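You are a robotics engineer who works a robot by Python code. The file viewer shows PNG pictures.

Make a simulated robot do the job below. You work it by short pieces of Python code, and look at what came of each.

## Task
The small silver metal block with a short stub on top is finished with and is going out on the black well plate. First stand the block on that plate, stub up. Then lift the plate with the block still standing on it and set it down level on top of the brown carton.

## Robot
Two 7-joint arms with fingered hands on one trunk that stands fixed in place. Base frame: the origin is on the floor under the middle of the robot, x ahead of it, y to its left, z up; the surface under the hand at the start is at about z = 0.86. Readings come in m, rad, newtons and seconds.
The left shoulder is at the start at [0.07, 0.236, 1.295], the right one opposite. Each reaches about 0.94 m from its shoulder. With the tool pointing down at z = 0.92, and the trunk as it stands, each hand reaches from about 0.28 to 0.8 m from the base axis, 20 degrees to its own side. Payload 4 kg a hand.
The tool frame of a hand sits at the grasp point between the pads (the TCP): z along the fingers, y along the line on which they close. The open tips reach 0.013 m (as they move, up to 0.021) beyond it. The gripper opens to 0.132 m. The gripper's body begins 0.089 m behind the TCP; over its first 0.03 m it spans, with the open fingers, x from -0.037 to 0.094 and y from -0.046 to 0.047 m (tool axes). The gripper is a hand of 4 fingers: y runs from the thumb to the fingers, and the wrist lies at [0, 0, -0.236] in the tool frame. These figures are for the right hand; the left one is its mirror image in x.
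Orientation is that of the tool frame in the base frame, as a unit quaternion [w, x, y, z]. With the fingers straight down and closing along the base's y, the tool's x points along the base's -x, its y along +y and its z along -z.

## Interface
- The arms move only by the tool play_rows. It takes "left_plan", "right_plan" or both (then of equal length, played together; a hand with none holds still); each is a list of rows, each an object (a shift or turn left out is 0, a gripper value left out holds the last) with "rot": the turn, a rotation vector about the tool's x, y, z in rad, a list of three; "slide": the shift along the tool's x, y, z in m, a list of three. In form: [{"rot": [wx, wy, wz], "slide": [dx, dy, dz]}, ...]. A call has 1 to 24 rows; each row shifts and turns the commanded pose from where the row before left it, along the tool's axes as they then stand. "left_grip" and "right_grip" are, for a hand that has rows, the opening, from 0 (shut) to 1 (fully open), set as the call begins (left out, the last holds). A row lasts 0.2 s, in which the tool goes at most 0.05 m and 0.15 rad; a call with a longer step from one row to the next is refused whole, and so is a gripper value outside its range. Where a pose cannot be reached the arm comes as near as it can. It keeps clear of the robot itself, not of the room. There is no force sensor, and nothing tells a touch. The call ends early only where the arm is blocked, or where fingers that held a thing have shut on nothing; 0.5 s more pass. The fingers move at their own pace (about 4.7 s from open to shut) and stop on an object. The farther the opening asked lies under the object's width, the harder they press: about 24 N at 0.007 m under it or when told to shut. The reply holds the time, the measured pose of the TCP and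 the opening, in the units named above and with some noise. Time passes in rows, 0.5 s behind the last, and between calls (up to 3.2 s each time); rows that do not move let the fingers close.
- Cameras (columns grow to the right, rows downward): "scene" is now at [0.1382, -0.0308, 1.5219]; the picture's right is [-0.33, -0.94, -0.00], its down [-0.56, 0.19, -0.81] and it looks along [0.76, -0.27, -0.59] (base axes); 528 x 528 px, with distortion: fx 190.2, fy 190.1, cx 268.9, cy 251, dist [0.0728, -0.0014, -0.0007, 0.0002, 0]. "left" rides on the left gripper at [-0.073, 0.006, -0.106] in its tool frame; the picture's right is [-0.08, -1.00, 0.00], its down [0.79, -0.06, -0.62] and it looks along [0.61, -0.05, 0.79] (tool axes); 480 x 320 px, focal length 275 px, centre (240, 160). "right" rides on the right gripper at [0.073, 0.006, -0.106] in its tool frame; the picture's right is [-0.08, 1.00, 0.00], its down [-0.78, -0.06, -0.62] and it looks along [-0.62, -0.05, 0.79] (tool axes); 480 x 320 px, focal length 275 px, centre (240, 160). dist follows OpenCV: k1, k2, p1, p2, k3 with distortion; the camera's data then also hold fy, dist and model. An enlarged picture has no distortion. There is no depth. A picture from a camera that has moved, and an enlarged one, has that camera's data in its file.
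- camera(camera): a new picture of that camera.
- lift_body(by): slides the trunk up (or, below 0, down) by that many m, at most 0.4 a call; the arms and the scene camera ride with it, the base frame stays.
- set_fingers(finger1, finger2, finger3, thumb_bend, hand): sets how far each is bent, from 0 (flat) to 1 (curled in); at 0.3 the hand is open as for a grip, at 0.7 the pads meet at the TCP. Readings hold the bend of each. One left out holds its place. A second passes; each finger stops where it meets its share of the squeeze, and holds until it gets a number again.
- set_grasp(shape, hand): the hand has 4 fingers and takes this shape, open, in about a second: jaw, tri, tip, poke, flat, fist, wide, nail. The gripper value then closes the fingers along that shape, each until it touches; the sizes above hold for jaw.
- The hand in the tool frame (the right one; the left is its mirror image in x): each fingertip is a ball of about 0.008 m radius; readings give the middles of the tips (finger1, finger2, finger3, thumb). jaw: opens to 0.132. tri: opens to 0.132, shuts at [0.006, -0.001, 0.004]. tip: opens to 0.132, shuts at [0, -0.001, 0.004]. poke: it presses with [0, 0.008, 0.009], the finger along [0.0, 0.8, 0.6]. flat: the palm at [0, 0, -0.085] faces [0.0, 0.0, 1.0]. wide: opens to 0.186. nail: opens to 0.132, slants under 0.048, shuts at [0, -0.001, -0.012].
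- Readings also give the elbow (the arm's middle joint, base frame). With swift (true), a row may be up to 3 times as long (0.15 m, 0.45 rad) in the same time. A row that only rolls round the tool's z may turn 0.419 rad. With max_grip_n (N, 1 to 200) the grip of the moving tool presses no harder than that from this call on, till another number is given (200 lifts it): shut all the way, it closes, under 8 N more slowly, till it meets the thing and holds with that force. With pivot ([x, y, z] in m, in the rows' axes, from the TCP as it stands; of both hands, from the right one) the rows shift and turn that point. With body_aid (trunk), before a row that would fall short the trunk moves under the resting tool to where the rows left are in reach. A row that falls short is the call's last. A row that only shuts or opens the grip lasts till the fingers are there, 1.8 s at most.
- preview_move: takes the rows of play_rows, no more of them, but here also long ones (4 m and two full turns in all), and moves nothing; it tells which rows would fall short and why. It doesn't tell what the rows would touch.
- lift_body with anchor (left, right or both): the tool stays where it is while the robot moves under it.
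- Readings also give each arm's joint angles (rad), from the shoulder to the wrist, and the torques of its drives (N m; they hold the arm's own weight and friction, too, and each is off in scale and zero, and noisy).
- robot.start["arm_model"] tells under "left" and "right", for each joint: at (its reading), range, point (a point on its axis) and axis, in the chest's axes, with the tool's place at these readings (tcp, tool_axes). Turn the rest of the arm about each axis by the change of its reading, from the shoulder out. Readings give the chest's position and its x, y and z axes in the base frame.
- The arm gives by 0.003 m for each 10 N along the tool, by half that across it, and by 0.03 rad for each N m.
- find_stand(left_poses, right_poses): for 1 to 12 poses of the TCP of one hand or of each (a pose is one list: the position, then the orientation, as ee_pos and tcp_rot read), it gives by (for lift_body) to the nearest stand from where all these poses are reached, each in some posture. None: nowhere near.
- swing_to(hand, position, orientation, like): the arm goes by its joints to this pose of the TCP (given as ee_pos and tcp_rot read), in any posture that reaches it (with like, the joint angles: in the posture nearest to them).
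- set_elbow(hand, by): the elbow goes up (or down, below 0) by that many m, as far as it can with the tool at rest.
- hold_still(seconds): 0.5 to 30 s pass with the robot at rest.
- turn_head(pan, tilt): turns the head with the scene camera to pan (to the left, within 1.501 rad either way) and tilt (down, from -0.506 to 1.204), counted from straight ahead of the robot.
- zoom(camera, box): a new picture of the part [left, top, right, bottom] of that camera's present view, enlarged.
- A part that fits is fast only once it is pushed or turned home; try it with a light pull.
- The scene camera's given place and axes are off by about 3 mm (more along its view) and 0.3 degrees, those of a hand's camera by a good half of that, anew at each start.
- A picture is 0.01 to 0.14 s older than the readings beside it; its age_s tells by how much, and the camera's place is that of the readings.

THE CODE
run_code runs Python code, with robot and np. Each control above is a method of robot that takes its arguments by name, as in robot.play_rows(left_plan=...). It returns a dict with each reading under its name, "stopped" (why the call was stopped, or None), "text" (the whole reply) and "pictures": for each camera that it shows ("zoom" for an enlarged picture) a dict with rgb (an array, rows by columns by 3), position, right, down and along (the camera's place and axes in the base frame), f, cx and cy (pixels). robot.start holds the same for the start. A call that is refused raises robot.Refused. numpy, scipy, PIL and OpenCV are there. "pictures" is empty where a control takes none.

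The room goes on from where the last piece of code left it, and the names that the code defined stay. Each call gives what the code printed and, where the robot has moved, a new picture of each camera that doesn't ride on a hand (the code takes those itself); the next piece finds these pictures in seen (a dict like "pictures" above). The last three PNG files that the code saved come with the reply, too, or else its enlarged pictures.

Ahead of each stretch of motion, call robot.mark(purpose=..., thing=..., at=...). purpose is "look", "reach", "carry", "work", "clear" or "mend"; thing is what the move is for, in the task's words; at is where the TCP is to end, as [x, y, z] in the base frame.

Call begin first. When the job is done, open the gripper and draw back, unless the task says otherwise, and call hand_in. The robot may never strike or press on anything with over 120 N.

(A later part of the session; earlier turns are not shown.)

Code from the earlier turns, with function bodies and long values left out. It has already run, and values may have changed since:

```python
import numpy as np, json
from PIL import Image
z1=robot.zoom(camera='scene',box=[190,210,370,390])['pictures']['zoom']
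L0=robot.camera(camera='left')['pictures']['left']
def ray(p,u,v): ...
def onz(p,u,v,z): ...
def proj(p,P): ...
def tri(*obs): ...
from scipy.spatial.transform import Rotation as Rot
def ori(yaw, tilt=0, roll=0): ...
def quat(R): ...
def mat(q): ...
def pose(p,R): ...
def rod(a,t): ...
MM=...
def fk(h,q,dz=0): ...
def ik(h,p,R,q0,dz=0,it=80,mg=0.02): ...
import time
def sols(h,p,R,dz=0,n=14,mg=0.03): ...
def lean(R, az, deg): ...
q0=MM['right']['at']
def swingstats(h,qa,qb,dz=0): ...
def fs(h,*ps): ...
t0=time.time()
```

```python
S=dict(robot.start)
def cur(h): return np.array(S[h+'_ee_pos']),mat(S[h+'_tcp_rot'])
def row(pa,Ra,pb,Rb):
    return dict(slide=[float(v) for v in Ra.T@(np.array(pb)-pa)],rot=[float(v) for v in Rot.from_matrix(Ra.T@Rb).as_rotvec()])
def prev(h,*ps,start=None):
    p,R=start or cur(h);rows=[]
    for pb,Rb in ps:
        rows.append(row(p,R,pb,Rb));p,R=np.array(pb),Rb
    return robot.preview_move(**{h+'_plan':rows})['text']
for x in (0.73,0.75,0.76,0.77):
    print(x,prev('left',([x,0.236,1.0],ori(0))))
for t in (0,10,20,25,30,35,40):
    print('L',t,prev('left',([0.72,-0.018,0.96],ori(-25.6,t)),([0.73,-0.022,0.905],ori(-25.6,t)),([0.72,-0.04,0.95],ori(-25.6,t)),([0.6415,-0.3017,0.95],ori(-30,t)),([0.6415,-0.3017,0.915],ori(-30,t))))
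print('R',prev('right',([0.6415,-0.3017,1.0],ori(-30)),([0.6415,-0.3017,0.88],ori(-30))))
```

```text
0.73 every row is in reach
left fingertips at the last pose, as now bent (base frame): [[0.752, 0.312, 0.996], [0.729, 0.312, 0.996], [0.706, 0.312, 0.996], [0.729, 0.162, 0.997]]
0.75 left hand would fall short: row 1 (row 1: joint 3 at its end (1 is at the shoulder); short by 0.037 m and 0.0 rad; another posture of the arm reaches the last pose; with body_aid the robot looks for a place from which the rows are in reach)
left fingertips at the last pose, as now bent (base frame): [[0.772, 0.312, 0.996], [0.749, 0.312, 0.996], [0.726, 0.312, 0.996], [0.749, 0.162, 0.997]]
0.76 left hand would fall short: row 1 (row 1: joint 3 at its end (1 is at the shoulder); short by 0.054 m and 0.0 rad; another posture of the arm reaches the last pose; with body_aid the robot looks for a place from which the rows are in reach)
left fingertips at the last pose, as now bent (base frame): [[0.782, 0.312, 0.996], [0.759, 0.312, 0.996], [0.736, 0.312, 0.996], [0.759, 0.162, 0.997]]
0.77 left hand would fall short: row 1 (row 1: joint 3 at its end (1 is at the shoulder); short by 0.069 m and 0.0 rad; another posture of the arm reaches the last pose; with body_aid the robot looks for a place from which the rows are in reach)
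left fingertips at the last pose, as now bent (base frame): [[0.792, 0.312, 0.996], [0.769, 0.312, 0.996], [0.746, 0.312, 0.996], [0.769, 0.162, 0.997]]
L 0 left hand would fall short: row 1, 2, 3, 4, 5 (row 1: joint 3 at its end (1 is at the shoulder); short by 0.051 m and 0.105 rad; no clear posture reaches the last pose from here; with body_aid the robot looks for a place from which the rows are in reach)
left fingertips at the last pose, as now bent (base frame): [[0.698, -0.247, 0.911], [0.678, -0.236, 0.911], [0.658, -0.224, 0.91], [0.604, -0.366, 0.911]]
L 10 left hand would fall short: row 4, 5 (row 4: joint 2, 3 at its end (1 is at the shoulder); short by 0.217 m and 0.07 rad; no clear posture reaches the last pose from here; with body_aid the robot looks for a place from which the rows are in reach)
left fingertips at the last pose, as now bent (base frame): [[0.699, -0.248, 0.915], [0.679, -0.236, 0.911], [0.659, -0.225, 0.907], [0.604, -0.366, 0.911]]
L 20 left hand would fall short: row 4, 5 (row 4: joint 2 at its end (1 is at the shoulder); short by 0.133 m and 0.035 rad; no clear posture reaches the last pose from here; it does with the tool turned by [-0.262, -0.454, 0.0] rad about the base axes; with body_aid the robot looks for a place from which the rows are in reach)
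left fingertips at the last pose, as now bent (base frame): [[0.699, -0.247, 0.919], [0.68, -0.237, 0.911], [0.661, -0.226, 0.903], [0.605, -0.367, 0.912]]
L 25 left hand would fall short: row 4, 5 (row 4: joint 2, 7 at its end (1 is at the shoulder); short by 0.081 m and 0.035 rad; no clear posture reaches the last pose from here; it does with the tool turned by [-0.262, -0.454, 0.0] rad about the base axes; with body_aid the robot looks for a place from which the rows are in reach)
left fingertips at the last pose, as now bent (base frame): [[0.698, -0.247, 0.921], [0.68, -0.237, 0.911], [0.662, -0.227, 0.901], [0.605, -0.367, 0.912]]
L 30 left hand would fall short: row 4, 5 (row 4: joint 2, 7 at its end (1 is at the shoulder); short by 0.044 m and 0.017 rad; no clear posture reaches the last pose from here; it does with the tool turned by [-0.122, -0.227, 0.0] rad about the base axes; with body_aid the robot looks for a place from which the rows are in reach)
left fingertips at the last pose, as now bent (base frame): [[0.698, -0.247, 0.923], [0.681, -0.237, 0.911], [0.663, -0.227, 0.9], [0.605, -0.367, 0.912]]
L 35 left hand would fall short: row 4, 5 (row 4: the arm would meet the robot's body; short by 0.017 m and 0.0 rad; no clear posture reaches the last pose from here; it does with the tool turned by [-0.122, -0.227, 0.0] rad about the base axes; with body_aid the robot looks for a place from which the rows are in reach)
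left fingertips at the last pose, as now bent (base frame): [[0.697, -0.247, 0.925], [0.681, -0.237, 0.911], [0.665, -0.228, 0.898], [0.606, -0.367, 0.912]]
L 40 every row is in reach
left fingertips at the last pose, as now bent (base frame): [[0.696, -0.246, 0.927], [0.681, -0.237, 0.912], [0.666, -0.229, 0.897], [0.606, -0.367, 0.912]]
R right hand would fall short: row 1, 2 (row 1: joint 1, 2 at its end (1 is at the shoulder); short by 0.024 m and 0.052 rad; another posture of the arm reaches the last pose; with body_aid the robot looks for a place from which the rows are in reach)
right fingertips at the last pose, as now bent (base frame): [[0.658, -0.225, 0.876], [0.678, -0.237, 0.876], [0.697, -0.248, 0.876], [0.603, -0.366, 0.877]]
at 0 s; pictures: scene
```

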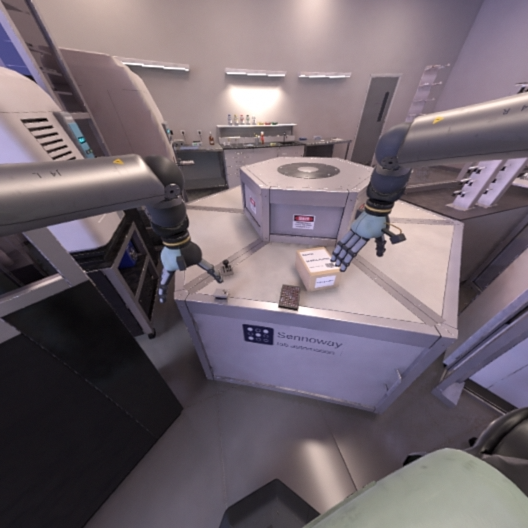

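```python
def short(t): return t.split('\n')[0][:230]
for t in (0,5,10,15):
    print('R block',t,short(prev('right',([0.73,-0.022,0.89],ori(64.4,t)))))
for x in (0.71,0.72,0.73):
    print('R carton',x,short(prev('right',([x,-0.475,0.98],ori(-10,0)))))
# left as mirror test of the elbow-up family with small rows
for z in (0.98,1.01):
  for t in (0,3):
    ps=[([0.66,0.45,z],ori(10,t))]+[([x,0.47,z],ori(10,t)) for x in np.arange(0.67,0.745,0.005)]
    print(z,t,short(prev('left',*ps)))
for name,p,R in [('preblock',[0.71,-0.05,0.97],ori(64.4,10)),('block',[0.73,-0.022,0.89],ori(64.4,10)),('overplate',[0.6415,-0.3017,0.94],ori(-30,10)),('plate',[0.6415,-0.3017,0.88],ori(-30,2)),('lift',[0.66,-0.32,1.0],ori(-30,2)),('carton',[0.72,-0.475,0.98],ori(-10,2))]:
    s,b=sols('right',p,R,0,n=50)
    s=sorted(s,key=lambda q:q[2]);print(name);last=None
    for q in s:
        if last is None or abs(q-last).max()>0.3:
            print('  ',np.round(q,2),swingstats('right',q0,q),np.round(fk('right',q)[2][3],2));last=q
```

```text
R block 0 right hand would fall short: row 1 (row 1: joint 1, 2 at its end (1 is at the shoulder); short by 0.303 m and 0.611 rad; the last pose is in reach with the trunk moved by -0.05 m; with body_aid the robot looks for a place from whi
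R block 5 right hand would fall short: row 1 (row 1: joint 1, 2 at its end (1 is at the shoulder); short by 0.288 m and 0.576 rad; another posture of the arm reaches the last pose; with body_aid the robot looks for a place from which the ro
R block 10 right hand would fall short: row 1 (row 1: joint 1, 2 at its end (1 is at the shoulder); short by 0.269 m and 0.541 rad; another posture of the arm reaches the last pose; with body_aid the robot looks for a place from which the ro
R block 15 right hand would fall short: row 1 (row 1: joint 1, 2 at its end (1 is at the shoulder); short by 0.254 m and 0.506 rad; another posture of the arm reaches the last pose; with body_aid the robot looks for a place from which the ro
R carton 0.71 right hand would fall short: row 1 (row 1: joint 1, 2 at its end (1 is at the shoulder); short by 0.079 m and 0.052 rad; another posture of the arm reaches the last pose; with body_aid the robot looks for a place from which the ro
R carton 0.72 right hand would fall short: row 1 (row 1: joint 1, 2 at its end (1 is at the shoulder); short by 0.089 m and 0.052 rad; another posture of the arm reaches the last pose; with body_aid the robot looks for a place from which the ro
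R carton 0.73 right hand would fall short: row 1 (row 1: joint 1, 2 at its end (1 is at the shoulder); short by 0.1 m and 0.07 rad; another posture of the arm reaches the last pose; with body_aid the robot looks for a place from which the rows 
0.98 0 left hand would fall short: row 6, 7, 8, 9, 10, 11, 12, 13, 14, 15, 16 (row 6: joint 3 at its end (1 is at the shoulder); short by 0.006 m and 0.0 rad; the last pose is in reach with the trunk moved by -0.05 m; with body_aid the r
0.98 3 left hand would fall short: row 10, 11, 12, 13, 14, 15, 16 (row 10: joint 3 at its end (1 is at the shoulder); short by 0.006 m and 0.0 rad; another posture of the arm reaches the last pose; with body_aid the robot looks for a pla
1.01 0 left hand would fall short: row 5, 6, 7, 8, 9, 10, 11, 12, 13, 14, 15, 16 (row 5: joint 3 at its end (1 is at the shoulder); short by 0.004 m and 0.0 rad; another posture of the arm reaches the last pose; with body_aid the robot l
1.01 3 left hand would fall short: row 9, 10, 11, 12, 13, 14, 15, 16 (row 9: joint 3 at its end (1 is at the shoulder); short by 0.005 m and 0.0 rad; another posture of the arm reaches the last pose; with body_aid the robot looks for a p
preblock
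   [ 1.86 -0.03 -2.54  0.94 -0.61  0.75  0.17] off 0.236 zmin 0.847 len 0.944 tilt 57 [ 0.41 -0.21  1.37]
   [ 1.7   0.   -2.1   0.72 -1.11  0.54 -0.29] off 0.257 zmin 0.836 len 0.957 tilt 50 [ 0.42 -0.21  1.32]
   [ 1.55 -0.08 -1.61  0.35 -1.41  0.14 -0.68] off 0.291 zmin 0.817 len 1.027 tilt 42 [ 0.41 -0.18  1.29]
   [ 1.5  -0.13 -0.86  0.06 -1.41 -0.57 -1.04] off 0.319 zmin 0.840 len 1.124 tilt 35 [ 0.41 -0.17  1.29]
   [ 1.35 -0.08 -0.36  0.27 -1.43 -1.09 -1.09] off 0.322 zmin 0.869 len 1.151 tilt 34 [ 0.41 -0.2   1.25]
   [ 1.02 -0.26 -0.25  0.79  1.   -1.81  2.97] off 0.393 zmin 0.899 len 1.382 tilt 80 [ 0.37 -0.14  1.15]
   [ 0.89 -0.25 -0.09  1.01  0.21 -1.82 -2.65] off 0.364 zmin 0.901 len 1.175 tilt 66 [ 0.35 -0.15  1.11]
   [ 1.25 -0.11 -0.04  0.39 -1.39 -1.41 -1.18] off 0.330 zmin 0.875 len 1.184 tilt 37 [ 0.41 -0.2   1.22]
   [ 1.21 -0.36  0.03  0.45  1.36 -1.54  2.55] off 0.416 zmin 0.894 len 1.693 tilt 94 [ 0.39 -0.11  1.21]
   [ 0.89 -0.26  0.04  1.02 -0.2  -1.82 -2.33] off 0.352 zmin 0.897 len 1.138 tilt 59 [ 0.35 -0.15  1.11]
   [ 1.18 -0.15  0.13  0.49 -1.34 -1.6  -1.28] off 0.334 zmin 0.878 len 1.196 tilt 40 [ 0.4  -0.19  1.19]
   [ 1.   -0.25  0.25  0.83 -0.92 -1.81 -1.73] off 0.338 zmin 0.886 len 1.158 tilt 48 [ 0.37 -0.15  1.14]
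   [ 1.46 -0.37  0.86  0.18  1.43 -0.81  2.35] off 0.435 zmin 0.885 len 2.282 tilt 121 [ 0.4  -0.13  1.28]
   [ 1.55 -0.2   2.07  0.06  1.41  0.35  2.09] off 0.474 zmin 0.799 len 3.084 tilt 161 [ 0.42 -0.19  1.27]
   [ 1.79 -0.37  2.53  0.76  1.05  0.58  1.53] off 0.500 zmin 0.817 len 3.164 tilt 168 [ 0.4  -0.13  1.34]
block
   [ 1.29 -0.17 -0.22  0.07 -0.77 -1.14 -1.72] off 0.395 zmin 0.815 len 1.340 tilt 48 [ 0.41 -0.17  1.23]
   [ 1.09 -0.18 -0.06  0.44 -0.67 -1.39 -1.84] off 0.385 zmin 0.819 len 1.283 tilt 49 [ 0.39 -0.17  1.16]
   [ 0.96 -0.28 -0.02  0.66  0.1  -1.53 -2.56] off 0.407 zmin 0.827 len 1.327 tilt 65 [ 0.36 -0.14  1.13]
   [ 1.02 -0.33  0.01  0.55  0.51 -1.47 -2.94] off 0.431 zmin 0.827 len 1.455 tilt 75 [ 0.37 -0.12  1.15]
overplate
   [ 1.99  0.47 -2.54  1.46 -0.82  0.27  1.51] off 0.199 zmin 0.856 len 0.784 tilt 37 [ 0.37 -0.38  1.4 ]
   [ 1.69  0.65 -1.94  1.36 -1.25 -0.01  1.25] off 0.217 zmin 0.875 len 0.708 tilt 25 [ 0.36 -0.42  1.32]
   [ 1.52  0.67 -1.63  1.31 -1.41 -0.18  1.16] off 0.225 zmin 0.883 len 0.701 tilt 20 [ 0.36 -0.43  1.28]
   [ 0.61  0.24 -0.26  1.49  0.63 -1.98 -1.51] off 0.320 zmin 0.937 len 0.866 tilt 75 [ 0.29 -0.31  1.03]
   [ 0.57  0.15 -0.07  1.53  0.21 -1.95 -1.24] off 0.302 zmin 0.936 len 0.795 tilt 68 [ 0.28 -0.28  1.02]
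   [ 0.56  0.08  0.06  1.53 -0.11 -1.94 -1.04] off 0.290 zmin 0.934 len 0.761 tilt 63 [ 0.28 -0.26  1.02]
   [ 0.6  -0.02  0.27  1.5  -0.59 -1.97 -0.73] off 0.281 zmin 0.932 len 0.746 tilt 56 [ 0.29 -0.23  1.03]
   [ 1.93 -0.37  2.39  1.47  0.77  0.29  2.52] off 0.494 zmin 0.890 len 2.804 tilt 166 [ 0.39 -0.13  1.39]
plate
   [ 1.81  0.42 -2.54  1.24 -0.78  0.43  1.43] off 0.212 zmin 0.803 len 0.817 tilt 40 [ 0.39 -0.36  1.35]
   [ 1.6   0.54 -2.03  1.12 -1.16  0.18  1.14] off 0.229 zmin 0.820 len 0.762 tilt 30 [ 0.38 -0.39  1.29]
   [ 1.45  0.57 -1.7   1.05 -1.34 -0.02  1.01] off 0.240 zmin 0.829 len 0.754 tilt 24 [ 0.38 -0.4   1.25]
   [ 0.71  0.2  -0.36  1.14  1.12 -1.98 -1.96] off 0.391 zmin 0.875 len 1.147 tilt 83 [ 0.32 -0.29  1.06]
   [ 0.63  0.15 -0.17  1.27  0.65 -1.91 -1.62] off 0.363 zmin 0.875 len 1.017 tilt 75 [ 0.3  -0.28  1.03]
   [ 0.59  0.1  -0.02  1.32  0.26 -1.89 -1.33] off 0.343 zmin 0.875 len 0.939 tilt 69 [ 0.29 -0.27  1.03]
   [ 0.62  0.01  0.27  1.29 -0.52 -1.9  -0.78] off 0.319 zmin 0.873 len 0.874 tilt 56 [ 0.3  -0.25  1.03]
   [ 0.73 -0.04  0.5   1.14 -1.11 -1.98 -0.34] off 0.320 zmin 0.869 len 0.909 tilt 48 [ 0.32 -0.23  1.05]
   [ 1.45 -0.36  1.69  1.05  1.34 -0.03  2.97] off 0.498 zmin 0.860 len 2.523 tilt 165 [ 0.4  -0.14  1.25]
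   [ 1.8  -0.2   2.49  1.25  0.74  0.45  2.52] off 0.578 zmin 0.826 len 2.918 tilt 165 [ 0.41 -0.18  1.35]
lift
   [ 2.02  0.43 -2.53  1.22 -0.95  0.6   1.32] off 0.210 zmin 0.879 len 0.791 tilt 44 [ 0.37 -0.36  1.41]
   [ 1.81  0.54 -2.05  1.08 -1.33  0.32  1.06] off 0.221 zmin 0.892 len 0.742 tilt 34 [ 0.38 -0.39  1.36]
   [ 1.71 -0.29  1.81  1.03  1.43  0.21  2.92] off 0.438 zmin 0.945 len 2.656 tilt 179 [ 0.41 -0.17  1.33]
   [ 1.97 -0.19  2.38  1.21  0.96  0.59  2.61] off 0.470 zmin 0.911 len 2.902 tilt 159 [ 0.4  -0.19  1.41]
carton
   [ 1.37  0.43  0.03  0.15 -0.76 -1.48 -1.07] off 0.457 zmin 0.953 len 1.180 tilt 58 [ 0.38 -0.38  1.26]
   [ 1.25  0.28  0.06  0.39  0.68 -1.63 -2.35] off 0.551 zmin 0.967 len 1.449 tilt 88 [ 0.4  -0.33  1.22]
   [ 1.29  0.42  0.12  0.28 -0.74 -1.56 -1.09] off 0.450 zmin 0.958 len 1.159 tilt 59 [ 0.38 -0.38  1.24]
   [ 1.38  0.27  0.12  0.15  0.76 -1.47 -2.44] off 0.594 zmin 0.958 len 1.600 tilt 93 [ 0.4  -0.33  1.26]
   [ 1.1   0.31  0.14  0.64  0.09 -1.74 -1.83] off 0.475 zmin 0.971 len 1.213 tilt 76 [ 0.38 -0.35  1.17]
   [ 1.13  0.34  0.23  0.59 -0.37 -1.72 -1.44] off 0.451 zmin 0.970 len 1.149 tilt 68 [ 0.38 -0.36  1.18]
at 0 s; pictures: scene
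```

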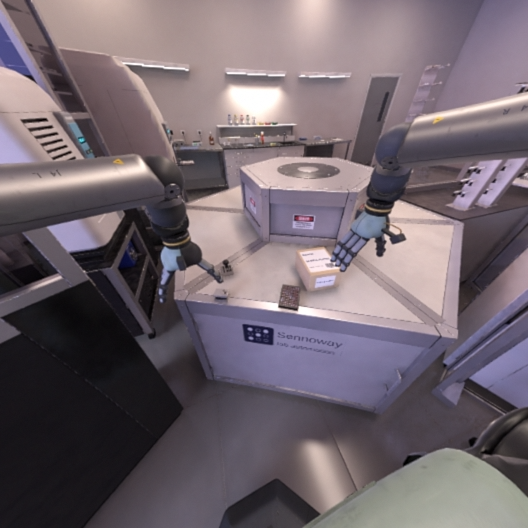

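```python
from scipy.optimize import minimize
rg=MM['right']['rg']
def pathcost(Q,n=7):
    P=[];Z=[];X=[]
    for a,b in zip(Q[:-1],Q[1:]):
        for s in np.linspace(0,1,n,endpoint=False):
            f=fk('right',a+(b-a)*s);P.append(f[0]);Z.append(f[1][:,2]);X.append(f[1][:,0])
    f=fk('right',Q[-1]);P.append(f[0]);Z.append(f[1][:,2]);X.append(f[1][:,0])
    P,Z,X=map(np.array,(P,Z,X))
    L=lambda A:np.sqrt((np.diff(A,axis=0)**2).sum(1)+1e-8).sum()
    return L(P)+0.10*L(Z)+0.04*L(X)+30*(np.clip(0.99-P[:,2],0,1)**2).sum()+0.002*(np.diff(Q,axis=0)**2).sum(),L(P)
def optvia(qe,k):
    x0=np.concatenate([q0+(qe-q0)*(i+1)/(k+1) for i in range(k)])
    r=minimize(lambda x:pathcost(np.vstack([q0,x.reshape(k,7),qe]))[0],x0,method='L-BFGS-B',bounds=[(a+0.1,b-0.1) for a,b in rg]*k,options=dict(maxiter=40))
    Q=np.vstack([q0,r.x.reshape(k,7),qe]);print('k',k,pathcost(Q))
    for a,b in zip(Q[:-1],Q[1:]):
        f=fk('right',b);print('   ',np.round(b,2),f[0],np.round(f[1][:,2],2),swingstats('right',a,b))
    return Q
t0=time.time()
qd,e=ik('right',[0.70,-0.07,0.99],ori(64.4,12),[0.89,-0.26,0.04,1.02,-0.2,-1.82,-2.33]);print(qd,e)
qu,e=ik('right',[0.70,-0.07,0.99],ori(64.4,15),[1.8,0,-2.4,0.9,-0.8,0.7,0.1]);print(qu,e)
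Qd1=optvia(qd,1);Qu1=optvia(qu,1);print(time.time()-t0)
Qd2=optvia(qd,2);print(time.time()-t0)
```

```text
[ 0.8532 -0.2653  0.0975  1.1518 -0.2217 -1.9014 -2.3659] 2.7574375566493995e-05
[ 1.8805  0.1616 -2.3239  1.1074 -0.7383  0.5901  0.0317] 6.746289029056186e-07
k 1 (np.float64(0.9150864197244061), np.float64(0.6073949250013494))
    [ 0.24 -0.27  0.57  2.21 -1.34 -1.36 -1.55] [ 0.5857 -0.2631  1.0156] [ 0.8   0.04 -0.6 ] off 0.107 zmin 1.013 len 0.361 tilt 56
    [ 0.85 -0.27  0.1   1.15 -0.22 -1.9  -2.37] [ 0.7  -0.07  0.99] [ 0.09  0.19 -0.98] off 0.043 zmin 0.989 len 0.249 tilt 53
k 1 (np.float64(0.9420266504247794), np.float64(0.747599498725252))
    [ 1.67  1.3  -1.38  2.07 -1.37  0.21 -0.04] [ 0.4973 -0.297   1.1003] [ 0.26  0.34 -0.9 ] off 0.109 zmin 1.074 len 0.416 tilt 28
    [ 1.88  0.16 -2.32  1.11 -0.74  0.59  0.03] [ 0.7  -0.07  0.99] [ 0.11  0.23 -0.97] off 0.036 zmin 0.985 len 0.337 tilt 26
2.4667062759399414
k 2 (np.float64(0.846773832005001), np.float64(0.5712574491196531))
    [-0.03  1.58  0.4   2.13 -1.37  0.01 -0.28] [ 0.4971 -0.4257  1.1307] [ 0.51  0.11 -0.85] off 0.023 zmin 1.129 len 0.066 tilt 31
    [ 0.28 -0.23  0.31  2.16 -1.37 -1.54 -1.52] [ 0.5971 -0.1933  1.0222] [ 0.75  0.05 -0.66] off 0.075 zmin 1.015 len 0.327 tilt 53
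    [ 0.85 -0.27  0.1   1.15 -0.22 -1.9  -2.37] [ 0.7  -0.07  0.99] [ 0.09  0.19 -0.98] off 0.030 zmin 0.990 len 0.179 tilt 48
6.524995803833008
at 0 s; pictures: none, as the robot has not moved
```

```python
za=robot.zoom(camera='scene',box=[0,180,230,410])['pictures']['zoom']
zc=robot.zoom(camera='scene',box=[0,298,230,528])['pictures']['zoom']
import cv2
sc=robot.start['pictures']['scene']
def und(p,u,v):
    K=np.array([[p['f'],0,p['cx']],[0,p['fy'],p['cy']],[0,0,1]])
    x,y=cv2.undistortPoints(np.array([[[u,v]]],float),K,p['dist'])[0,0];return p['cx']+x*p['f'],p['cy']+y*p['f']
for uv in [(182,410),(85,527),(130,470)]: print(uv,onz(sc,*und(sc,*uv),0))
for uv in [(92,280),(0,290),(70,279),(45,230)]: print(uv,[onz(sc,*und(sc,*uv),z) for z in (0.9,1.1,1.25)])
print(onz(L0,50,0,0),onz(L0,0,47,0))
Image.fromarray(np.clip(255*(sc['rgb']/255.)**0.6,0,255).astype(np.uint8)).resize((1056,1056),Image.LANCZOS).save('sc.png')
Image.fromarray(np.clip(255*(za['rgb']/255.)**0.6,0,255).astype(np.uint8)).save('za.png')
```

```text
(182, 410) [0.7137 0.3365 0.    ]
(85, 527) [0.4594 0.6977 0.    ]
(130, 470) [ 0.5634  0.5652 -0.    ]
(92, 280) [array([0.994 , 0.4931, 0.9   ]), array([0.7188, 0.3246, 1.1   ]), array([0.5124, 0.1983, 1.25  ])]
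(0, 290) [array([1.0448, 0.7852, 0.9   ]), array([0.7532, 0.5228, 1.1   ]), array([0.5346, 0.3259, 1.25  ])]
(70, 279) [array([1.0321, 0.578 , 0.9   ]), array([0.7446, 0.3822, 1.1   ]), array([0.529 , 0.2354, 1.25  ])]
(45, 230) [array([1.58  , 0.8781, 0.9   ]), array([1.1163, 0.5858, 1.1   ]), array([0.7686, 0.3666, 1.25  ])]
[0.4334 0.7728 0.    ] [0.237 1.046 0.   ]
at 0 s; pictures: sc.png, za.png
```

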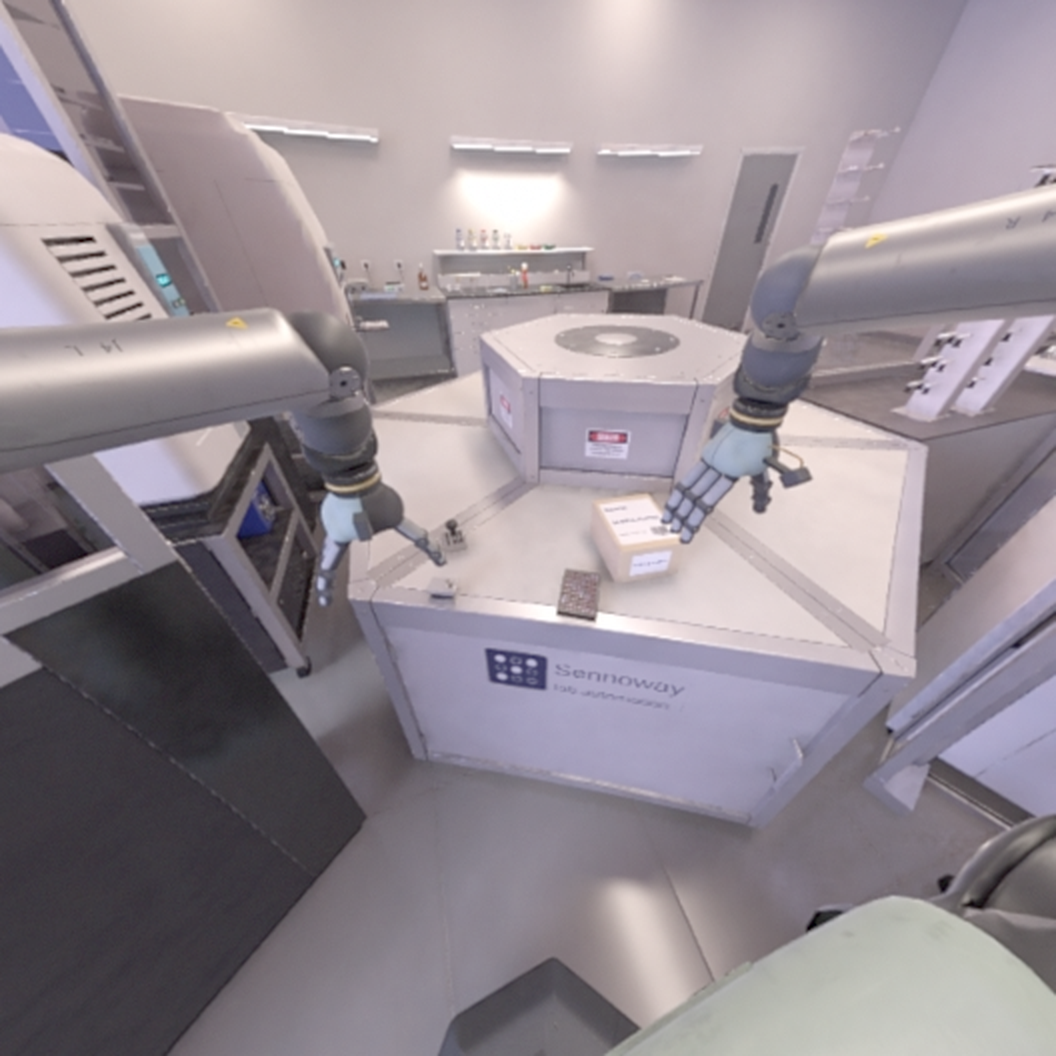

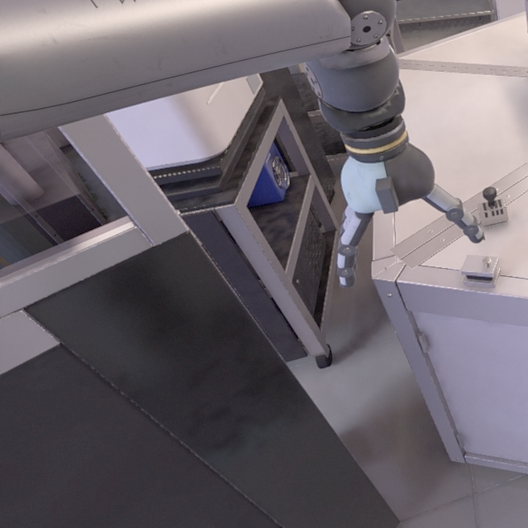

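```python
bd=[(0.1,1.5),(-0.15,1.0),(-1,1),(0.8,2.1),(-1.15,1.15),(-1.85,0),(-2.6,2.6)]
def c2(x):
    c,_=pathcost(np.vstack([q0,x,qd]));return c+20*max(0,1.04-fk('right',x)[0][2])**2*10
r=minimize(c2,np.array([0.3,-0.1,0.35,2.0,-1.0,-1.5,-1.5]),method='L-BFGS-B',bounds=bd)
qv=r.x;print(qv,swingstats('right',q0,qv))
HP=np.array([[.04,.085,.013],[-.04,.085,.013],[0,-.085,.013],[.1,0,-.1]])
for s in np.linspace(0,1,11):
    p,R,P,_=fk('right',q0+(qv-q0)*s);W=p+HP@R.T;print(round(s,1),p,np.round(R[:,2],2),'low',W[W[:,2].argmin()],'elb',np.round(P[3],2))
pv,Rv=fk('right',qv)[:2];print(Rv)
from scipy.spatial.transform import Slerp
def sim(q,ps,n=8,dz=0,h='right'):
    p,R=fk(h,q,dz)[:2]
    for pb,Rb in ps:
        sl=Slerp([0,1],Rot.from_matrix([R,Rb]));w=0;m6=0
        for s in np.linspace(0,1,n+1)[1:]:
            q,e=ik(h,p+(np.array(pb)-p)*s,sl(s).as_matrix(),q,dz);w=max(w,e);m6=min(m6,q[5])
        print(np.round(pb,3),np.round(q,2),'err %.4f q6min %.2f'%(w,m6));p,R=np.array(pb),Rb
    return q
sim(qv,[([0.715,-0.05,0.98],ori(64.4,12)),([0.73,-0.022,0.895],ori(64.4,10)),([0.73,-0.03,0.925],ori(64.4,10)),([0.6415,-0.3017,0.925],ori(-30,10)),([0.6415,-0.3017,0.91],ori(-30,10)),([0.6415,-0.3017,0.88],ori(-30,2)),([0.645,-0.3017,0.90],ori(-30,2)),([0.72,-0.31,1.0],ori(-20,2)),([0.715,-0.475,1.0],ori(-7,2)),([0.715,-0.475,0.98],ori(-7,2))]);
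print(short(prev('left',([0.50,0.20,1.12],ori(0)))))
```

```text
[ 0.3083 -0.15    0.4595  2.1    -1.15   -1.348  -1.6123] off 0.117 zmin 1.032 len 0.382 tilt 58
0.0 [ 0.4814 -0.4384  1.1669] [ 0.  0. -1.] low [ 0.4415 -0.3534  1.1538] elb [ 0.19 -0.47  1.53]
0.1 [ 0.4966 -0.4647  1.1423] [ 0.18  0.07 -0.98] low [ 0.4461 -0.3862  1.1255] elb [ 0.15 -0.53  1.47]
0.2 [ 0.5145 -0.4797  1.1172] [ 0.35  0.12 -0.93] low [ 0.4581 -0.4079  1.0915] elb [ 0.12 -0.56  1.4 ]
0.3 [ 0.5347 -0.4841  1.0939] [ 0.5   0.15 -0.85] low [ 0.4775 -0.4184  1.0565] elb [ 0.1  -0.58  1.32]
0.4 [ 0.5561 -0.4792  1.0739] [ 0.63  0.15 -0.76] low [ 0.5025 -0.4185  1.0246] elb [ 0.09 -0.58  1.23]
0.5 [ 0.5773 -0.4658  1.0578] [ 0.73  0.13 -0.67] low [ 0.5299 -0.4093  0.9981] elb [ 0.1  -0.55  1.15]
0.6 [ 0.5967 -0.444   1.0456] [ 0.8   0.09 -0.6 ] low [ 0.5562 -0.3913  0.9779] elb [ 0.11 -0.51  1.08]
0.7 [ 0.6132 -0.4137  1.0371] [ 0.84  0.06 -0.55] low [ 0.5778 -0.3646  0.9641] elb [ 0.13 -0.44  1.02]
0.8 [ 0.6254 -0.3743  1.0325] [ 0.85  0.03 -0.53] low [ 0.5921 -0.3287  0.9564] elb [ 0.15 -0.37  0.98]
0.9 [ 0.6322 -0.3253  1.0328] [ 0.84  0.02 -0.54] low [ 0.5969 -0.2832  0.9555] elb [ 0.18 -0.28  0.97]
1.0 [ 0.6318 -0.2669  1.0393] [ 0.81  0.05 -0.58] low [ 0.591  -0.229   0.9625] elb [ 0.2  -0.2   0.97]
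[[-0.4088 -0.4117  0.8145]
 [-0.6602  0.7496  0.0475]
 [-0.6301 -0.5183 -0.5782]]
[ 0.715 -0.05   0.98 ] [ 1.01 -0.26  0.29  0.83 -0.95 -1.81 -1.73] err 0.0001 q6min -1.90
[ 0.73  -0.022  0.895] [ 1.08 -0.18 -0.04  0.47 -0.67 -1.42 -1.85] err 0.0000 q6min -1.76
[ 0.73  -0.03   0.925] [ 1.08 -0.19  0.03  0.55 -0.76 -1.53 -1.79] err 0.0001 q6min -1.53
[ 0.642 -0.302  0.925] [ 0.58 -0.    0.23  1.49 -0.54 -1.93 -0.76] err 0.0002 q6min -1.93
[ 0.642 -0.302  0.91 ] [ 0.56  0.01  0.22  1.47 -0.54 -1.89 -0.74] err 0.0000 q6min -1.93
[ 0.642 -0.302  0.88 ] [ 0.62  0.01  0.27  1.29 -0.52 -1.9  -0.79] err 0.0001 q6min -1.90
[ 0.645 -0.302  0.9  ] [ 0.65 -0.    0.28  1.3  -0.52 -1.94 -0.79] err 0.0000 q6min -1.94
[ 0.72 -0.31  1.  ] [ 1.    0.06  0.25  0.95 -0.52 -1.95 -0.93] err 0.0000 q6min -1.97
[ 0.715 -0.475  1.   ] [ 1.17  0.36  0.28  0.57 -0.61 -1.76 -1.28] err 0.0000 q6min -1.94
[ 0.715 -0.475  0.98 ] [ 1.15  0.36  0.26  0.55 -0.6  -1.72 -1.29] err 0.0000 q6min -1.76
every row is in reach
at 0 s; pictures: scene
```

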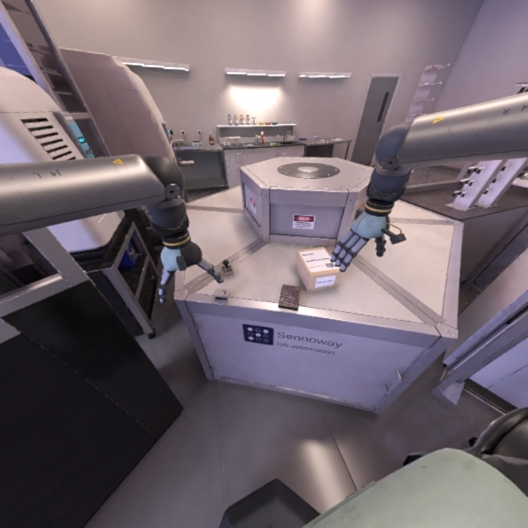

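```python
def orth(R):
    u,_,vt=np.linalg.svd(R);return u@vt
pv=np.array([0.635,-0.245,1.06]);Rv=orth(Rv)
qv2,e=ik('right',pv,Rv,qv);print(qv2,e,swingstats('right',q0,qv2))
def show(r,h='right'):
    global S
    S.update({k:v for k,v in r.items() if k!='pictures'})
    print('t',r.get('clock'),'stopped',r['stopped'],'pos',r[h+'_ee_pos'],'open',r[h+'_opening'],'bend',r[h+'_bend'],'\n q',r[h+'_joint angles'],'tau',r[h+'_joint torques'],'chest',r['chest position'])
robot.mark(purpose='reach',thing='small silver metal block',at=[0.73,-0.022,0.895])
try:
    r=robot.swing_to(hand='right',position=pv.tolist(),orientation=quat(Rv),like=[float(v) for v in qv2]);show(r);print(r['text'])
except robot.Refused as ex: print('refused',ex)
```

```text
[ 0.3515 -0.1947  0.4238  2.1162 -1.1609 -1.4286 -1.594 ] 9.272707239927489e-06 off 0.126 zmin 1.039 len 0.408 tilt 58
t 4.6 stopped None pos [0.6336, -0.2459, 1.0599] open 0.1318 bend [0.3, 0.3, 0.3, 0.3] 
 q [0.614, 0.834, -0.456, 2.133, -1.187, -0.99, -0.34] tau [20.79, 8.55, 8.06, 3.22, 0.95, -0.46, -0.11] chest [0.0049, -0.0021, 1.2945]
clock: 4.6
left_ee_pos: [0.5826, 0.0478, 1.1163]
left_tcp_rot: [0.0, 0.001, 1.0, 0.0]
left_opening: 0.1319
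left_shape: jaw
left_bend: [0.3, 0.3, 0.3, 0.3]
left_fingertips: [[-0.023, 0.0738, 0.0051], [0.0005, 0.0746, 0.0054], [0.0228, 0.0737, 0.0045], [-0.0002, -0.0763, 0.0039]]
left_joint angles: [2.018, 0.176, -1.873, 1.339, -1.463, 0.475, -2.021]
left_joint torques: [24.73, 4.67, 7.55, -2.98, 0.2, 0.1, -0.09]
left_elbow: [0.3862, 0.2672, 1.4358]
right_ee_pos: [0.6336, -0.2459, 1.0599]
right_tcp_rot: [0.435, -0.323, 0.828, -0.141]
right_opening: 0.1318
right_shape: jaw
right_bend: [0.3, 0.3, 0.3, 0.3]
right_fingertips: [[0.0236, 0.0734, 0.0054], [0.0008, 0.0739, 0.0054], [-0.0233, 0.0743, 0.0044], [0.0003, -0.0746, 0.0044]]
right_joint angles: [0.614, 0.834, -0.456, 2.133, -1.187, -0.99, -0.34]
right_joint torques: [20.79, 8.55, 8.06, 3.22, 0.95, -0.46, -0.11]
right_elbow: [0.2325, -0.4844, 1.1118]
trunk travel left (down, up): [-0.775, 0.165]
chest position: [0.0049, -0.0021, 1.2945]
chest axes: [[1.0, 0.0, -0.0037], [0.0, 1.0, 0.0011], [0.0037, -0.0011, 1.0]]
head pan, tilt: [-0.333, 0.627]
at 5 s; pictures: scene
```

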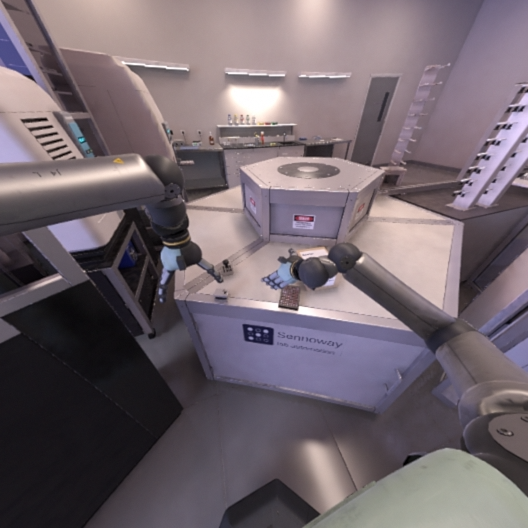

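```python
def job(yb=64.4,tb=10,tp=2,cx=0.715):
    return [([0.715,-0.05,0.98],ori(yb,tb+2)),([0.73,-0.022,0.895],ori(yb,tb)),([0.73,-0.03,0.925],ori(yb,tb)),([0.6415,-0.3017,0.925],ori(-30,tb)),([0.6415,-0.3017,0.91],ori(-30,tb)),([0.6415,-0.3017,0.88],ori(-30,tp)),([0.645,-0.3017,0.90],ori(-30,tp)),([0.72,-0.31,1.0],ori(-20,tp)),([cx,-0.475,1.0],ori(-7,tp)),([cx,-0.475,0.98],ori(-7,tp))]
for yb in (64.4,-25.6):
    for tb in (10,15,20):
        print(yb,tb,short(prev('right',*job(yb,tb))))
qn=np.array(S['right_joint angles'])
print(fk('right',qn)[0],S['right_ee_pos'])
sim(qn,job());
R1=robot.camera(camera='right')['pictures']['right']
Image.fromarray(R1['rgb']).resize((960,640),Image.LANCZOS).save('R1.png')
```

```text
64.4 10 right hand would fall short: row 9, 10 (row 9: joint 3 at its end (1 is at the shoulder); short by 0.062 m and 0.087 rad; another posture of the arm reaches the last pose; with body_aid the robot looks for a place from which the r
64.4 15 right hand would fall short: row 9, 10 (row 9: joint 3 at its end (1 is at the shoulder); short by 0.062 m and 0.087 rad; another posture of the arm reaches the last pose; with body_aid the robot looks for a place from which the r
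64.4 20 right hand would fall short: row 9, 10 (row 9: joint 3 at its end (1 is at the shoulder); short by 0.063 m and 0.087 rad; another posture of the arm reaches the last pose; with body_aid the robot looks for a place from which the r
-25.6 10 right hand would fall short: row 2 (row 2: the arm would meet the other arm; short by 0.074 m and 0.035 rad; another posture of the arm reaches the last pose; with body_aid the robot looks for a place from which the rows are in re
-25.6 15 right hand would fall short: row 2 (row 2: the arm would meet the other arm; short by 0.057 m and 0.017 rad; another posture of the arm reaches the last pose; with body_aid the robot looks for a place from which the rows are in re
-25.6 20 right hand would fall short: row 1, 2, 3, 4, 9, 10 (row 1: the arm would meet the other arm; short by 0.056 m and 0.314 rad; another posture of the arm reaches the last pose; with body_aid the robot looks for a place from which th
[ 0.6307 -0.2429  1.0635] [0.6336, -0.2459, 1.0599]
[ 0.715 -0.05   0.98 ] [ 1.53 -0.06 -1.4   0.3  -1.44 -0.03 -0.77] err 0.0002 q6min -0.94
[ 0.73  -0.022  0.895] [ 1.5  -0.24 -2.55  0.33 -0.79  0.88 -0.08] err 0.0004 q6min 0.00
[ 0.73  -0.03   0.925] [ 1.57 -0.2  -2.44  0.4  -0.9   0.83 -0.18] err 0.0001 q6min 0.00
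[ 0.642 -0.302  0.925] [ 1.51  0.67 -1.66  1.31 -1.37 -0.17  1.16] err 0.0002 q6min -0.17
[ 0.642 -0.302  0.91 ] [ 1.48  0.66 -1.67  1.29 -1.34 -0.18  1.15] err 0.0000 q6min -0.18
[ 0.642 -0.302  0.88 ] [ 1.45  0.57 -1.68  1.05 -1.34 -0.03  1.  ] err 0.0002 q6min -0.17
[ 0.645 -0.302  0.9  ] [ 1.48  0.57 -1.68  1.05 -1.38 -0.02  1.01] err 0.0000 q6min -0.03
[ 0.72 -0.31  1.  ] [ 1.68  0.15 -2.3   0.35 -1.37  0.68  0.59] err 0.0001 q6min 0.00
[ 0.715 -0.475  1.   ] [ 1.65  0.33 -2.55  0.26 -1.2   0.96  0.24] err 0.0343 q6min 0.00
[ 0.715 -0.475  0.98 ] [ 1.62  0.33 -2.55  0.26 -1.15  0.96  0.28] err 0.0342 q6min 0.00
at 5 s; pictures: scene, R1.png
```

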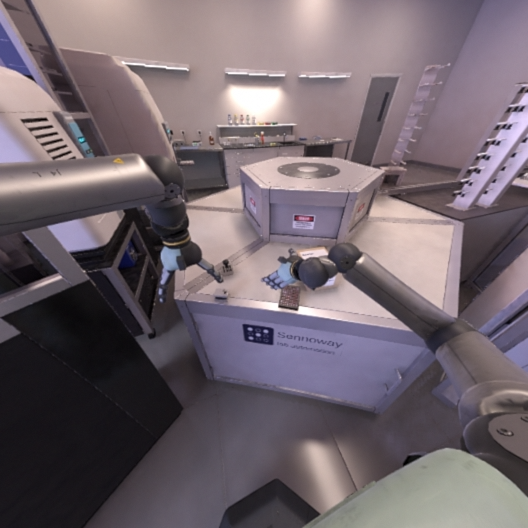

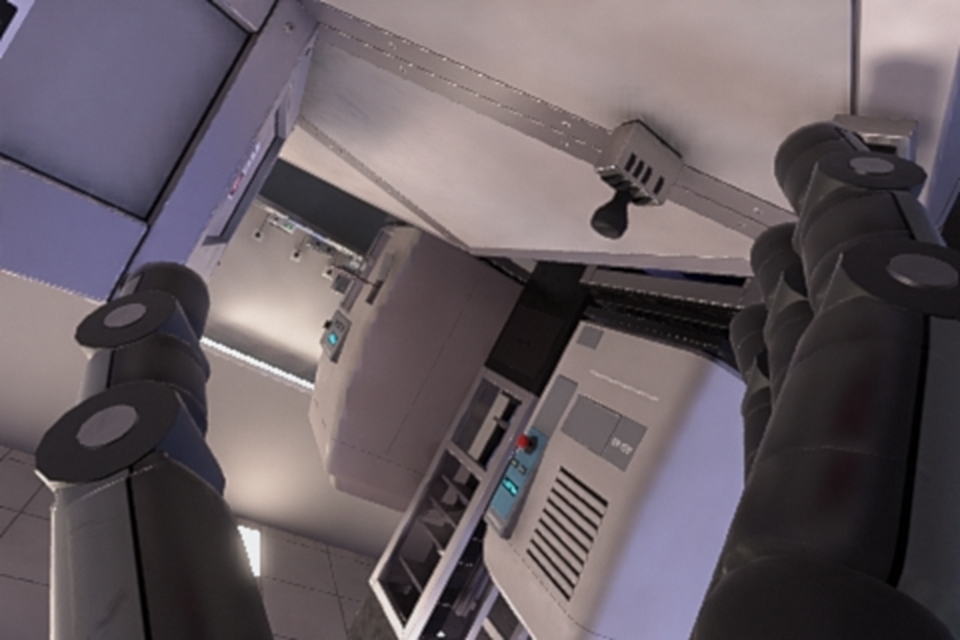

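```python
def maxreach(R,z,dz,q,y=-0.465):
    last=None
    for x in np.arange(0.62,0.76,0.004):
        q2,e=ik('right',[x,y,z],R,q,dz,it=150,mg=0.03)
        if e>4e-4:
            if last is not None: break
            continue
        q=q2;last=x
    return last,q
for t in (0,3):
    for dz in (-0.05,0,0.05,0.1,0.15):
        x,q=maxreach(ori(-12,t),0.99,dz,[1.9,0.6,-2.4,1.1,-1,0.5,1]);print(t,dz,x,np.round(q,2))
base=job()[:6]
for tp in (2,3,4):
  for x,y in ((0.70,-0.46),(0.705,-0.465),(0.71,-0.465),(0.715,-0.47)):
    print(tp,x,y,short(prev('right',*base,([0.645,-0.3017,0.995],ori(-30,tp)),([x,y,0.995],ori(-7,tp)),([x,y,0.978],ori(-7,tp))))[:140])
```

```text
0 -0.05 0.672 [ 1.85  0.44 -2.54  0.59 -1.28  0.83  0.36]
0 0 0.68 [ 1.73  0.41 -2.54  0.5  -1.2   0.85  0.39]
0 0.05 0.68 [ 1.66  0.42 -2.54  0.51 -1.07  0.82  0.48]
0 0.1 0.676 [ 1.57  0.42 -2.54  0.5  -0.96  0.8   0.56]
0 0.15 0.668 [ 1.47  0.42 -2.54  0.47 -0.86  0.79  0.62]
3 -0.05 0.6920000000000001 [ 1.83  0.42 -2.54  0.54 -1.23  0.83  0.39]
3 0 0.7000000000000001 [ 1.68  0.37 -2.54  0.38 -1.17  0.87  0.38]
3 0.05 0.7000000000000001 [ 1.62  0.39 -2.54  0.43 -1.03  0.83  0.5 ]
3 0.1 0.6960000000000001 [ 1.53  0.39 -2.54  0.41 -0.92  0.81  0.57]
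3 0.15 0.6880000000000001 [ 1.43  0.38 -2.54  0.36 -0.83  0.81  0.62]
2 0.7 -0.46 every row is in reach
2 0.705 -0.465 right hand would fall short: row 8, 9 (row 8: joint 3 at its end (1 is at the shoulder); short by 0.012 m and 0.017 rad; another posture of 
2 0.71 -0.465 right hand would fall short: row 8, 9 (row 8: joint 3 at its end (1 is at the shoulder); short by 0.019 m and 0.035 rad; another posture of 
2 0.715 -0.47 right hand would fall short: row 8, 9 (row 8: joint 3 at its end (1 is at the shoulder); short by 0.024 m and 0.052 rad; another posture of 
3 0.7 -0.46 every row is in reach
3 0.705 -0.465 every row is in reach
3 0.71 -0.465 right hand would fall short: row 8, 9 (row 8: joint 3 at its end (1 is at the shoulder); short by 0.009 m and 0.017 rad; another posture of 
3 0.715 -0.47 right hand would fall short: row 8, 9 (row 8: joint 3 at its end (1 is at the shoulder); short by 0.019 m and 0.035 rad; another posture of 
4 0.7 -0.46 every row is in reach
4 0.705 -0.465 every row is in reach
4 0.71 -0.465 every row is in reach
4 0.715 -0.47 right hand would fall short: row 8, 9 (row 8: joint 3 at its end (1 is at the shoulder); short by 0.011 m and 0.017 rad; another posture of
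at 5 s; pictures: scene
```

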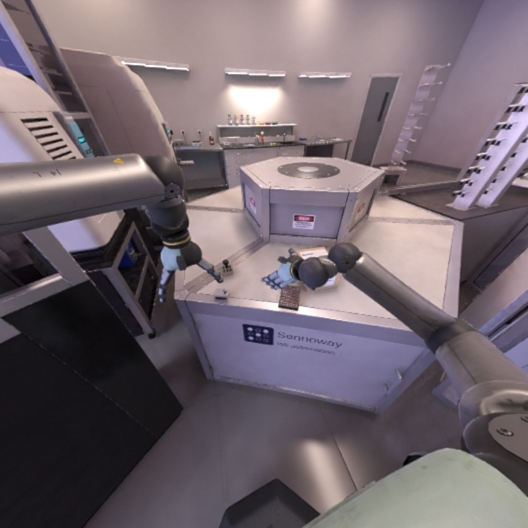

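```python
def prev2(ps,lp=([0.50,0.20,1.12],ori(0))):
    p,R=cur('right');rows=[]
    for pb,Rb in ps:
        rows.append(row(p,R,pb,Rb));p,R=np.array(pb),Rb
    Z=dict(slide=[0,0,0],rot=[0,0,0])
    lr=[row(*cur('left'),*lp)]+[Z]*(len(rows)-1)
    return short(robot.preview_move(right_plan=rows,left_plan=lr)['text'])
for yb in (64.4,-25.6):
  for via in (None,([0.70,-0.12,1.0],lean(ori(yb),15,45)),([0.68,-0.15,0.99],lean(ori(yb),15,30)),([0.68,-0.15,0.99],lean(ori(yb),-15,30)),([0.66,-0.2,0.99],lean(ori(yb),-10,20))):
    J=job(yb,10)
    print(yb,None if via is None else via[0],prev2(([via] if via else [])+J)[:150])
```

```text
64.4 None right hand would fall short: row 9, 10 (row 9: joint 3 at its end (1 is at the shoulder); short by 0.062 m and 0.087 rad; another posture of the arm r
64.4 [0.7, -0.12, 1.0] right hand would fall short: row 10, 11 (row 10: joint 3 at its end (1 is at the shoulder); short by 0.063 m and 0.087 rad; another posture of the arm
64.4 [0.68, -0.15, 0.99] right hand would fall short: row 10, 11 (row 10: joint 3 at its end (1 is at the shoulder); short by 0.063 m and 0.087 rad; another posture of the arm
64.4 [0.68, -0.15, 0.99] right hand would fall short: row 10, 11 (row 10: joint 3 at its end (1 is at the shoulder); short by 0.068 m and 0.087 rad; another posture of the arm
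64.4 [0.66, -0.2, 0.99] right hand would fall short: row 10, 11 (row 10: joint 3 at its end (1 is at the shoulder); short by 0.07 m and 0.087 rad; another posture of the arm 
-25.6 None right hand would fall short: row 2, 3, 9, 10 (row 2: joint 3 at its end (1 is at the shoulder); short by 0.023 m and 0.0 rad; another posture of the a
-25.6 [0.7, -0.12, 1.0] every row is in reach
-25.6 [0.68, -0.15, 0.99] right hand would fall short: row 3, 4, 10, 11 (row 3: joint 3 at its end (1 is at the shoulder); short by 0.023 m and 0.0 rad; another posture of the 
-25.6 [0.68, -0.15, 0.99] right hand would fall short: row 3, 4, 10, 11 (row 3: joint 3 at its end (1 is at the shoulder); short by 0.022 m and 0.017 rad; another posture of th
-25.6 [0.66, -0.2, 0.99] right hand would fall short: row 3, 4, 10, 11 (row 3: joint 3 at its end (1 is at the shoulder); short by 0.023 m and 0.0 rad; another posture of the
at 5 s; pictures: scene
```

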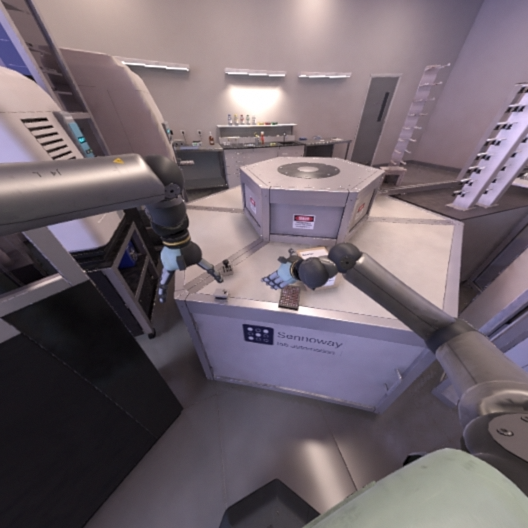

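```python
J=job(64.4,10)
for pvia,yv,az,l in [([0.70,-0.12,1.0],20,15,45),([0.70,-0.12,1.0],20,-10,45),([0.70,-0.12,1.02],30,-20,40),([0.68,-0.14,1.03],30,-20,35),([0.68,-0.14,1.03],30,-35,35),([0.70,-0.10,1.02],30,-25,30),([0.70,-0.10,1.02],40,-10,35),([0.70,-0.10,1.0],30,0,40),([0.70,-0.10,1.0],10,0,30)]:
    print(pvia,yv,az,l,prev2([(pvia,lean(ori(yv),az,l))]+J)[:150])
```

```text
[0.7, -0.12, 1.0] 20 15 45 right hand would fall short: row 10, 11 (row 10: joint 3 at its end (1 is at the shoulder); short by 0.063 m and 0.087 rad; another posture of the arm
[0.7, -0.12, 1.0] 20 -10 45 every row is in reach
[0.7, -0.12, 1.02] 30 -20 40 right hand would fall short: row 10, 11 (row 10: joint 3 at its end (1 is at the shoulder); short by 0.072 m and 0.087 rad; another posture of the arm
[0.68, -0.14, 1.03] 30 -20 35 right hand would fall short: row 10, 11 (row 10: joint 3 at its end (1 is at the shoulder); short by 0.063 m and 0.087 rad; another posture of the arm
[0.68, -0.14, 1.03] 30 -35 35 right hand would fall short: row 10, 11 (row 10: joint 3 at its end (1 is at the shoulder); short by 0.062 m and 0.087 rad; another posture of the arm
[0.7, -0.1, 1.02] 30 -25 30 right hand would fall short: row 10, 11 (row 10: joint 3 at its end (1 is at the shoulder); short by 0.063 m and 0.087 rad; another posture of the arm
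[0.7, -0.1, 1.02] 40 -10 35 right hand would fall short: row 10, 11 (row 10: joint 3 at its end (1 is at the shoulder); short by 0.063 m and 0.087 rad; another posture of the arm
[0.7, -0.1, 1.0] 30 0 40 right hand would fall short: row 10, 11 (row 10: joint 3 at its end (1 is at the shoulder); short by 0.063 m and 0.087 rad; another posture of the arm
[0.7, -0.1, 1.0] 10 0 30 right hand would fall short: row 10, 11 (row 10: joint 3 at its end (1 is at the shoulder); short by 0.062 m and 0.087 rad; another posture of the arm
at 5 s; pictures: scene
```

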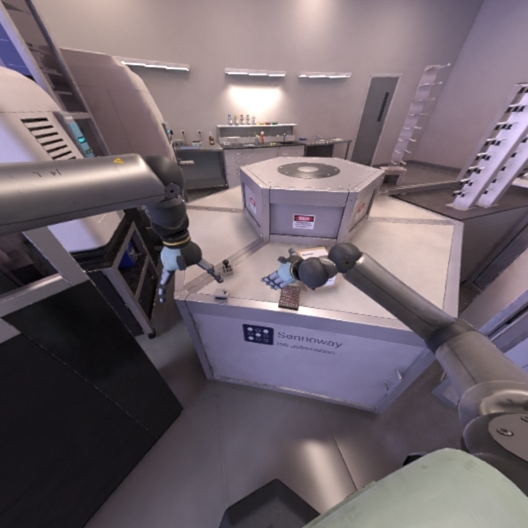

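```python
r=robot.set_elbow(hand='right',by=-0.12);show(r);print(r['right_elbow'])
for tb in (6,10,14):
    print(tb,prev2(job(64.4,tb))[:200])
print(prev2(job(64.4,10,1,0.72))[:200])
```

```text
t 5.8 stopped None pos [0.6347, -0.2446, 1.0595] open 0.1318 bend [0.3, 0.3, 0.3, 0.3] 
 q [0.419, 0.401, 0.01, 2.103, -1.456, -1.171, -0.639] tau [21.72, 7.0, 3.9, 4.22, 1.04, -0.07, -0.08] chest [0.0051, -0.0002, 1.2952]
[0.2285, -0.3726, 1.0192]
6 right hand would fall short: row 2, 3, 9, 10 (row 2: joint 3 at its end (1 is at the shoulder); short by 0.029 m and 0.017 rad; another posture of the arm reaches the last pose; with body_aid the robo
10 right hand would fall short: row 9, 10 (row 9: joint 3 at its end (1 is at the shoulder); short by 0.067 m and 0.087 rad; another posture of the arm reaches the last pose; with body_aid the robot look
14 right hand would fall short: row 9, 10 (row 9: joint 3 at its end (1 is at the shoulder); short by 0.07 m and 0.087 rad; another posture of the arm reaches the last pose; with body_aid the robot looks
right hand would fall short: row 9, 10 (row 9: joint 3 at its end (1 is at the shoulder); short by 0.103 m and 0.157 rad; another posture of the arm reaches the last pose; with body_aid the robot look
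at 6 s; pictures: scene
```

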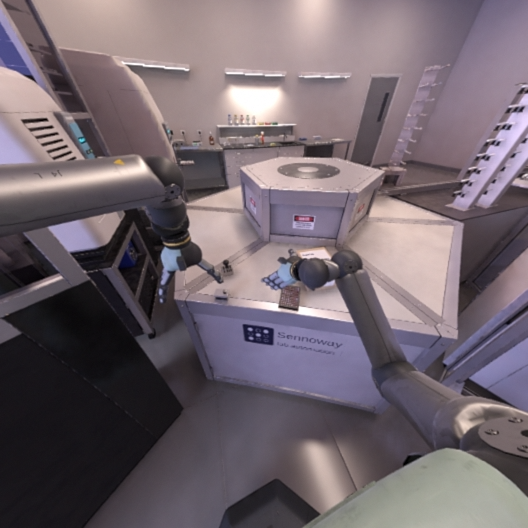

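```python
J=job(64.4,10)
for pvia,yv,az,l in [([0.70,-0.12,1.0],20,15,45),([0.70,-0.12,1.0],20,-10,45),([0.70,-0.12,1.02],30,-20,40),([0.68,-0.14,1.03],30,-20,35),([0.68,-0.14,1.03],30,-35,35),([0.70,-0.10,1.02],30,-25,30),([0.70,-0.10,1.02],40,-10,35),([0.70,-0.10,1.0],30,0,40),([0.70,-0.10,1.0],10,0,30),([0.68,-0.15,1.03],30,-5,50),([0.67,-0.18,1.04],30,-10,50)]:
    print(pvia,yv,az,l,prev2([(pvia,lean(ori(yv),az,l))]+J)[:150])
```

```text
[0.7, -0.12, 1.0] 20 15 45 right hand would fall short: row 10, 11 (row 10: joint 3 at its end (1 is at the shoulder); short by 0.071 m and 0.087 rad; another posture of the arm
[0.7, -0.12, 1.0] 20 -10 45 every row is in reach
[0.7, -0.12, 1.02] 30 -20 40 right hand would fall short: row 10, 11 (row 10: joint 3 at its end (1 is at the shoulder); short by 0.07 m and 0.087 rad; another posture of the arm 
[0.68, -0.14, 1.03] 30 -20 35 right hand would fall short: row 10, 11 (row 10: joint 3 at its end (1 is at the shoulder); short by 0.067 m and 0.087 rad; another posture of the arm
[0.68, -0.14, 1.03] 30 -35 35 right hand would fall short: row 10, 11 (row 10: joint 3 at its end (1 is at the shoulder); short by 0.071 m and 0.087 rad; another posture of the arm
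[0.7, -0.1, 1.02] 30 -25 30 right hand would fall short: row 10, 11 (row 10: joint 3 at its end (1 is at the shoulder); short by 0.07 m and 0.087 rad; another posture of the arm 
[0.7, -0.1, 1.02] 40 -10 35 right hand would fall short: row 10, 11 (row 10: joint 3 at its end (1 is at the shoulder); short by 0.07 m and 0.087 rad; another posture of the arm 
[0.7, -0.1, 1.0] 30 0 40 right hand would fall short: row 10, 11 (row 10: joint 3 at its end (1 is at the shoulder); short by 0.071 m and 0.087 rad; another posture of the arm
[0.7, -0.1, 1.0] 10 0 30 right hand would fall short: row 10, 11 (row 10: joint 3 at its end (1 is at the shoulder); short by 0.064 m and 0.087 rad; another posture of the arm
[0.68, -0.15, 1.03] 30 -5 50 right hand would fall short: row 10, 11 (row 10: joint 3 at its end (1 is at the shoulder); short by 0.071 m and 0.087 rad; another posture of the arm
[0.67, -0.18, 1.04] 30 -10 50 right hand would fall short: row 10, 11 (row 10: joint 3 at its end (1 is at the shoulder); short by 0.071 m and 0.087 rad; another posture of the arm
at 6 s; pictures: scene
```

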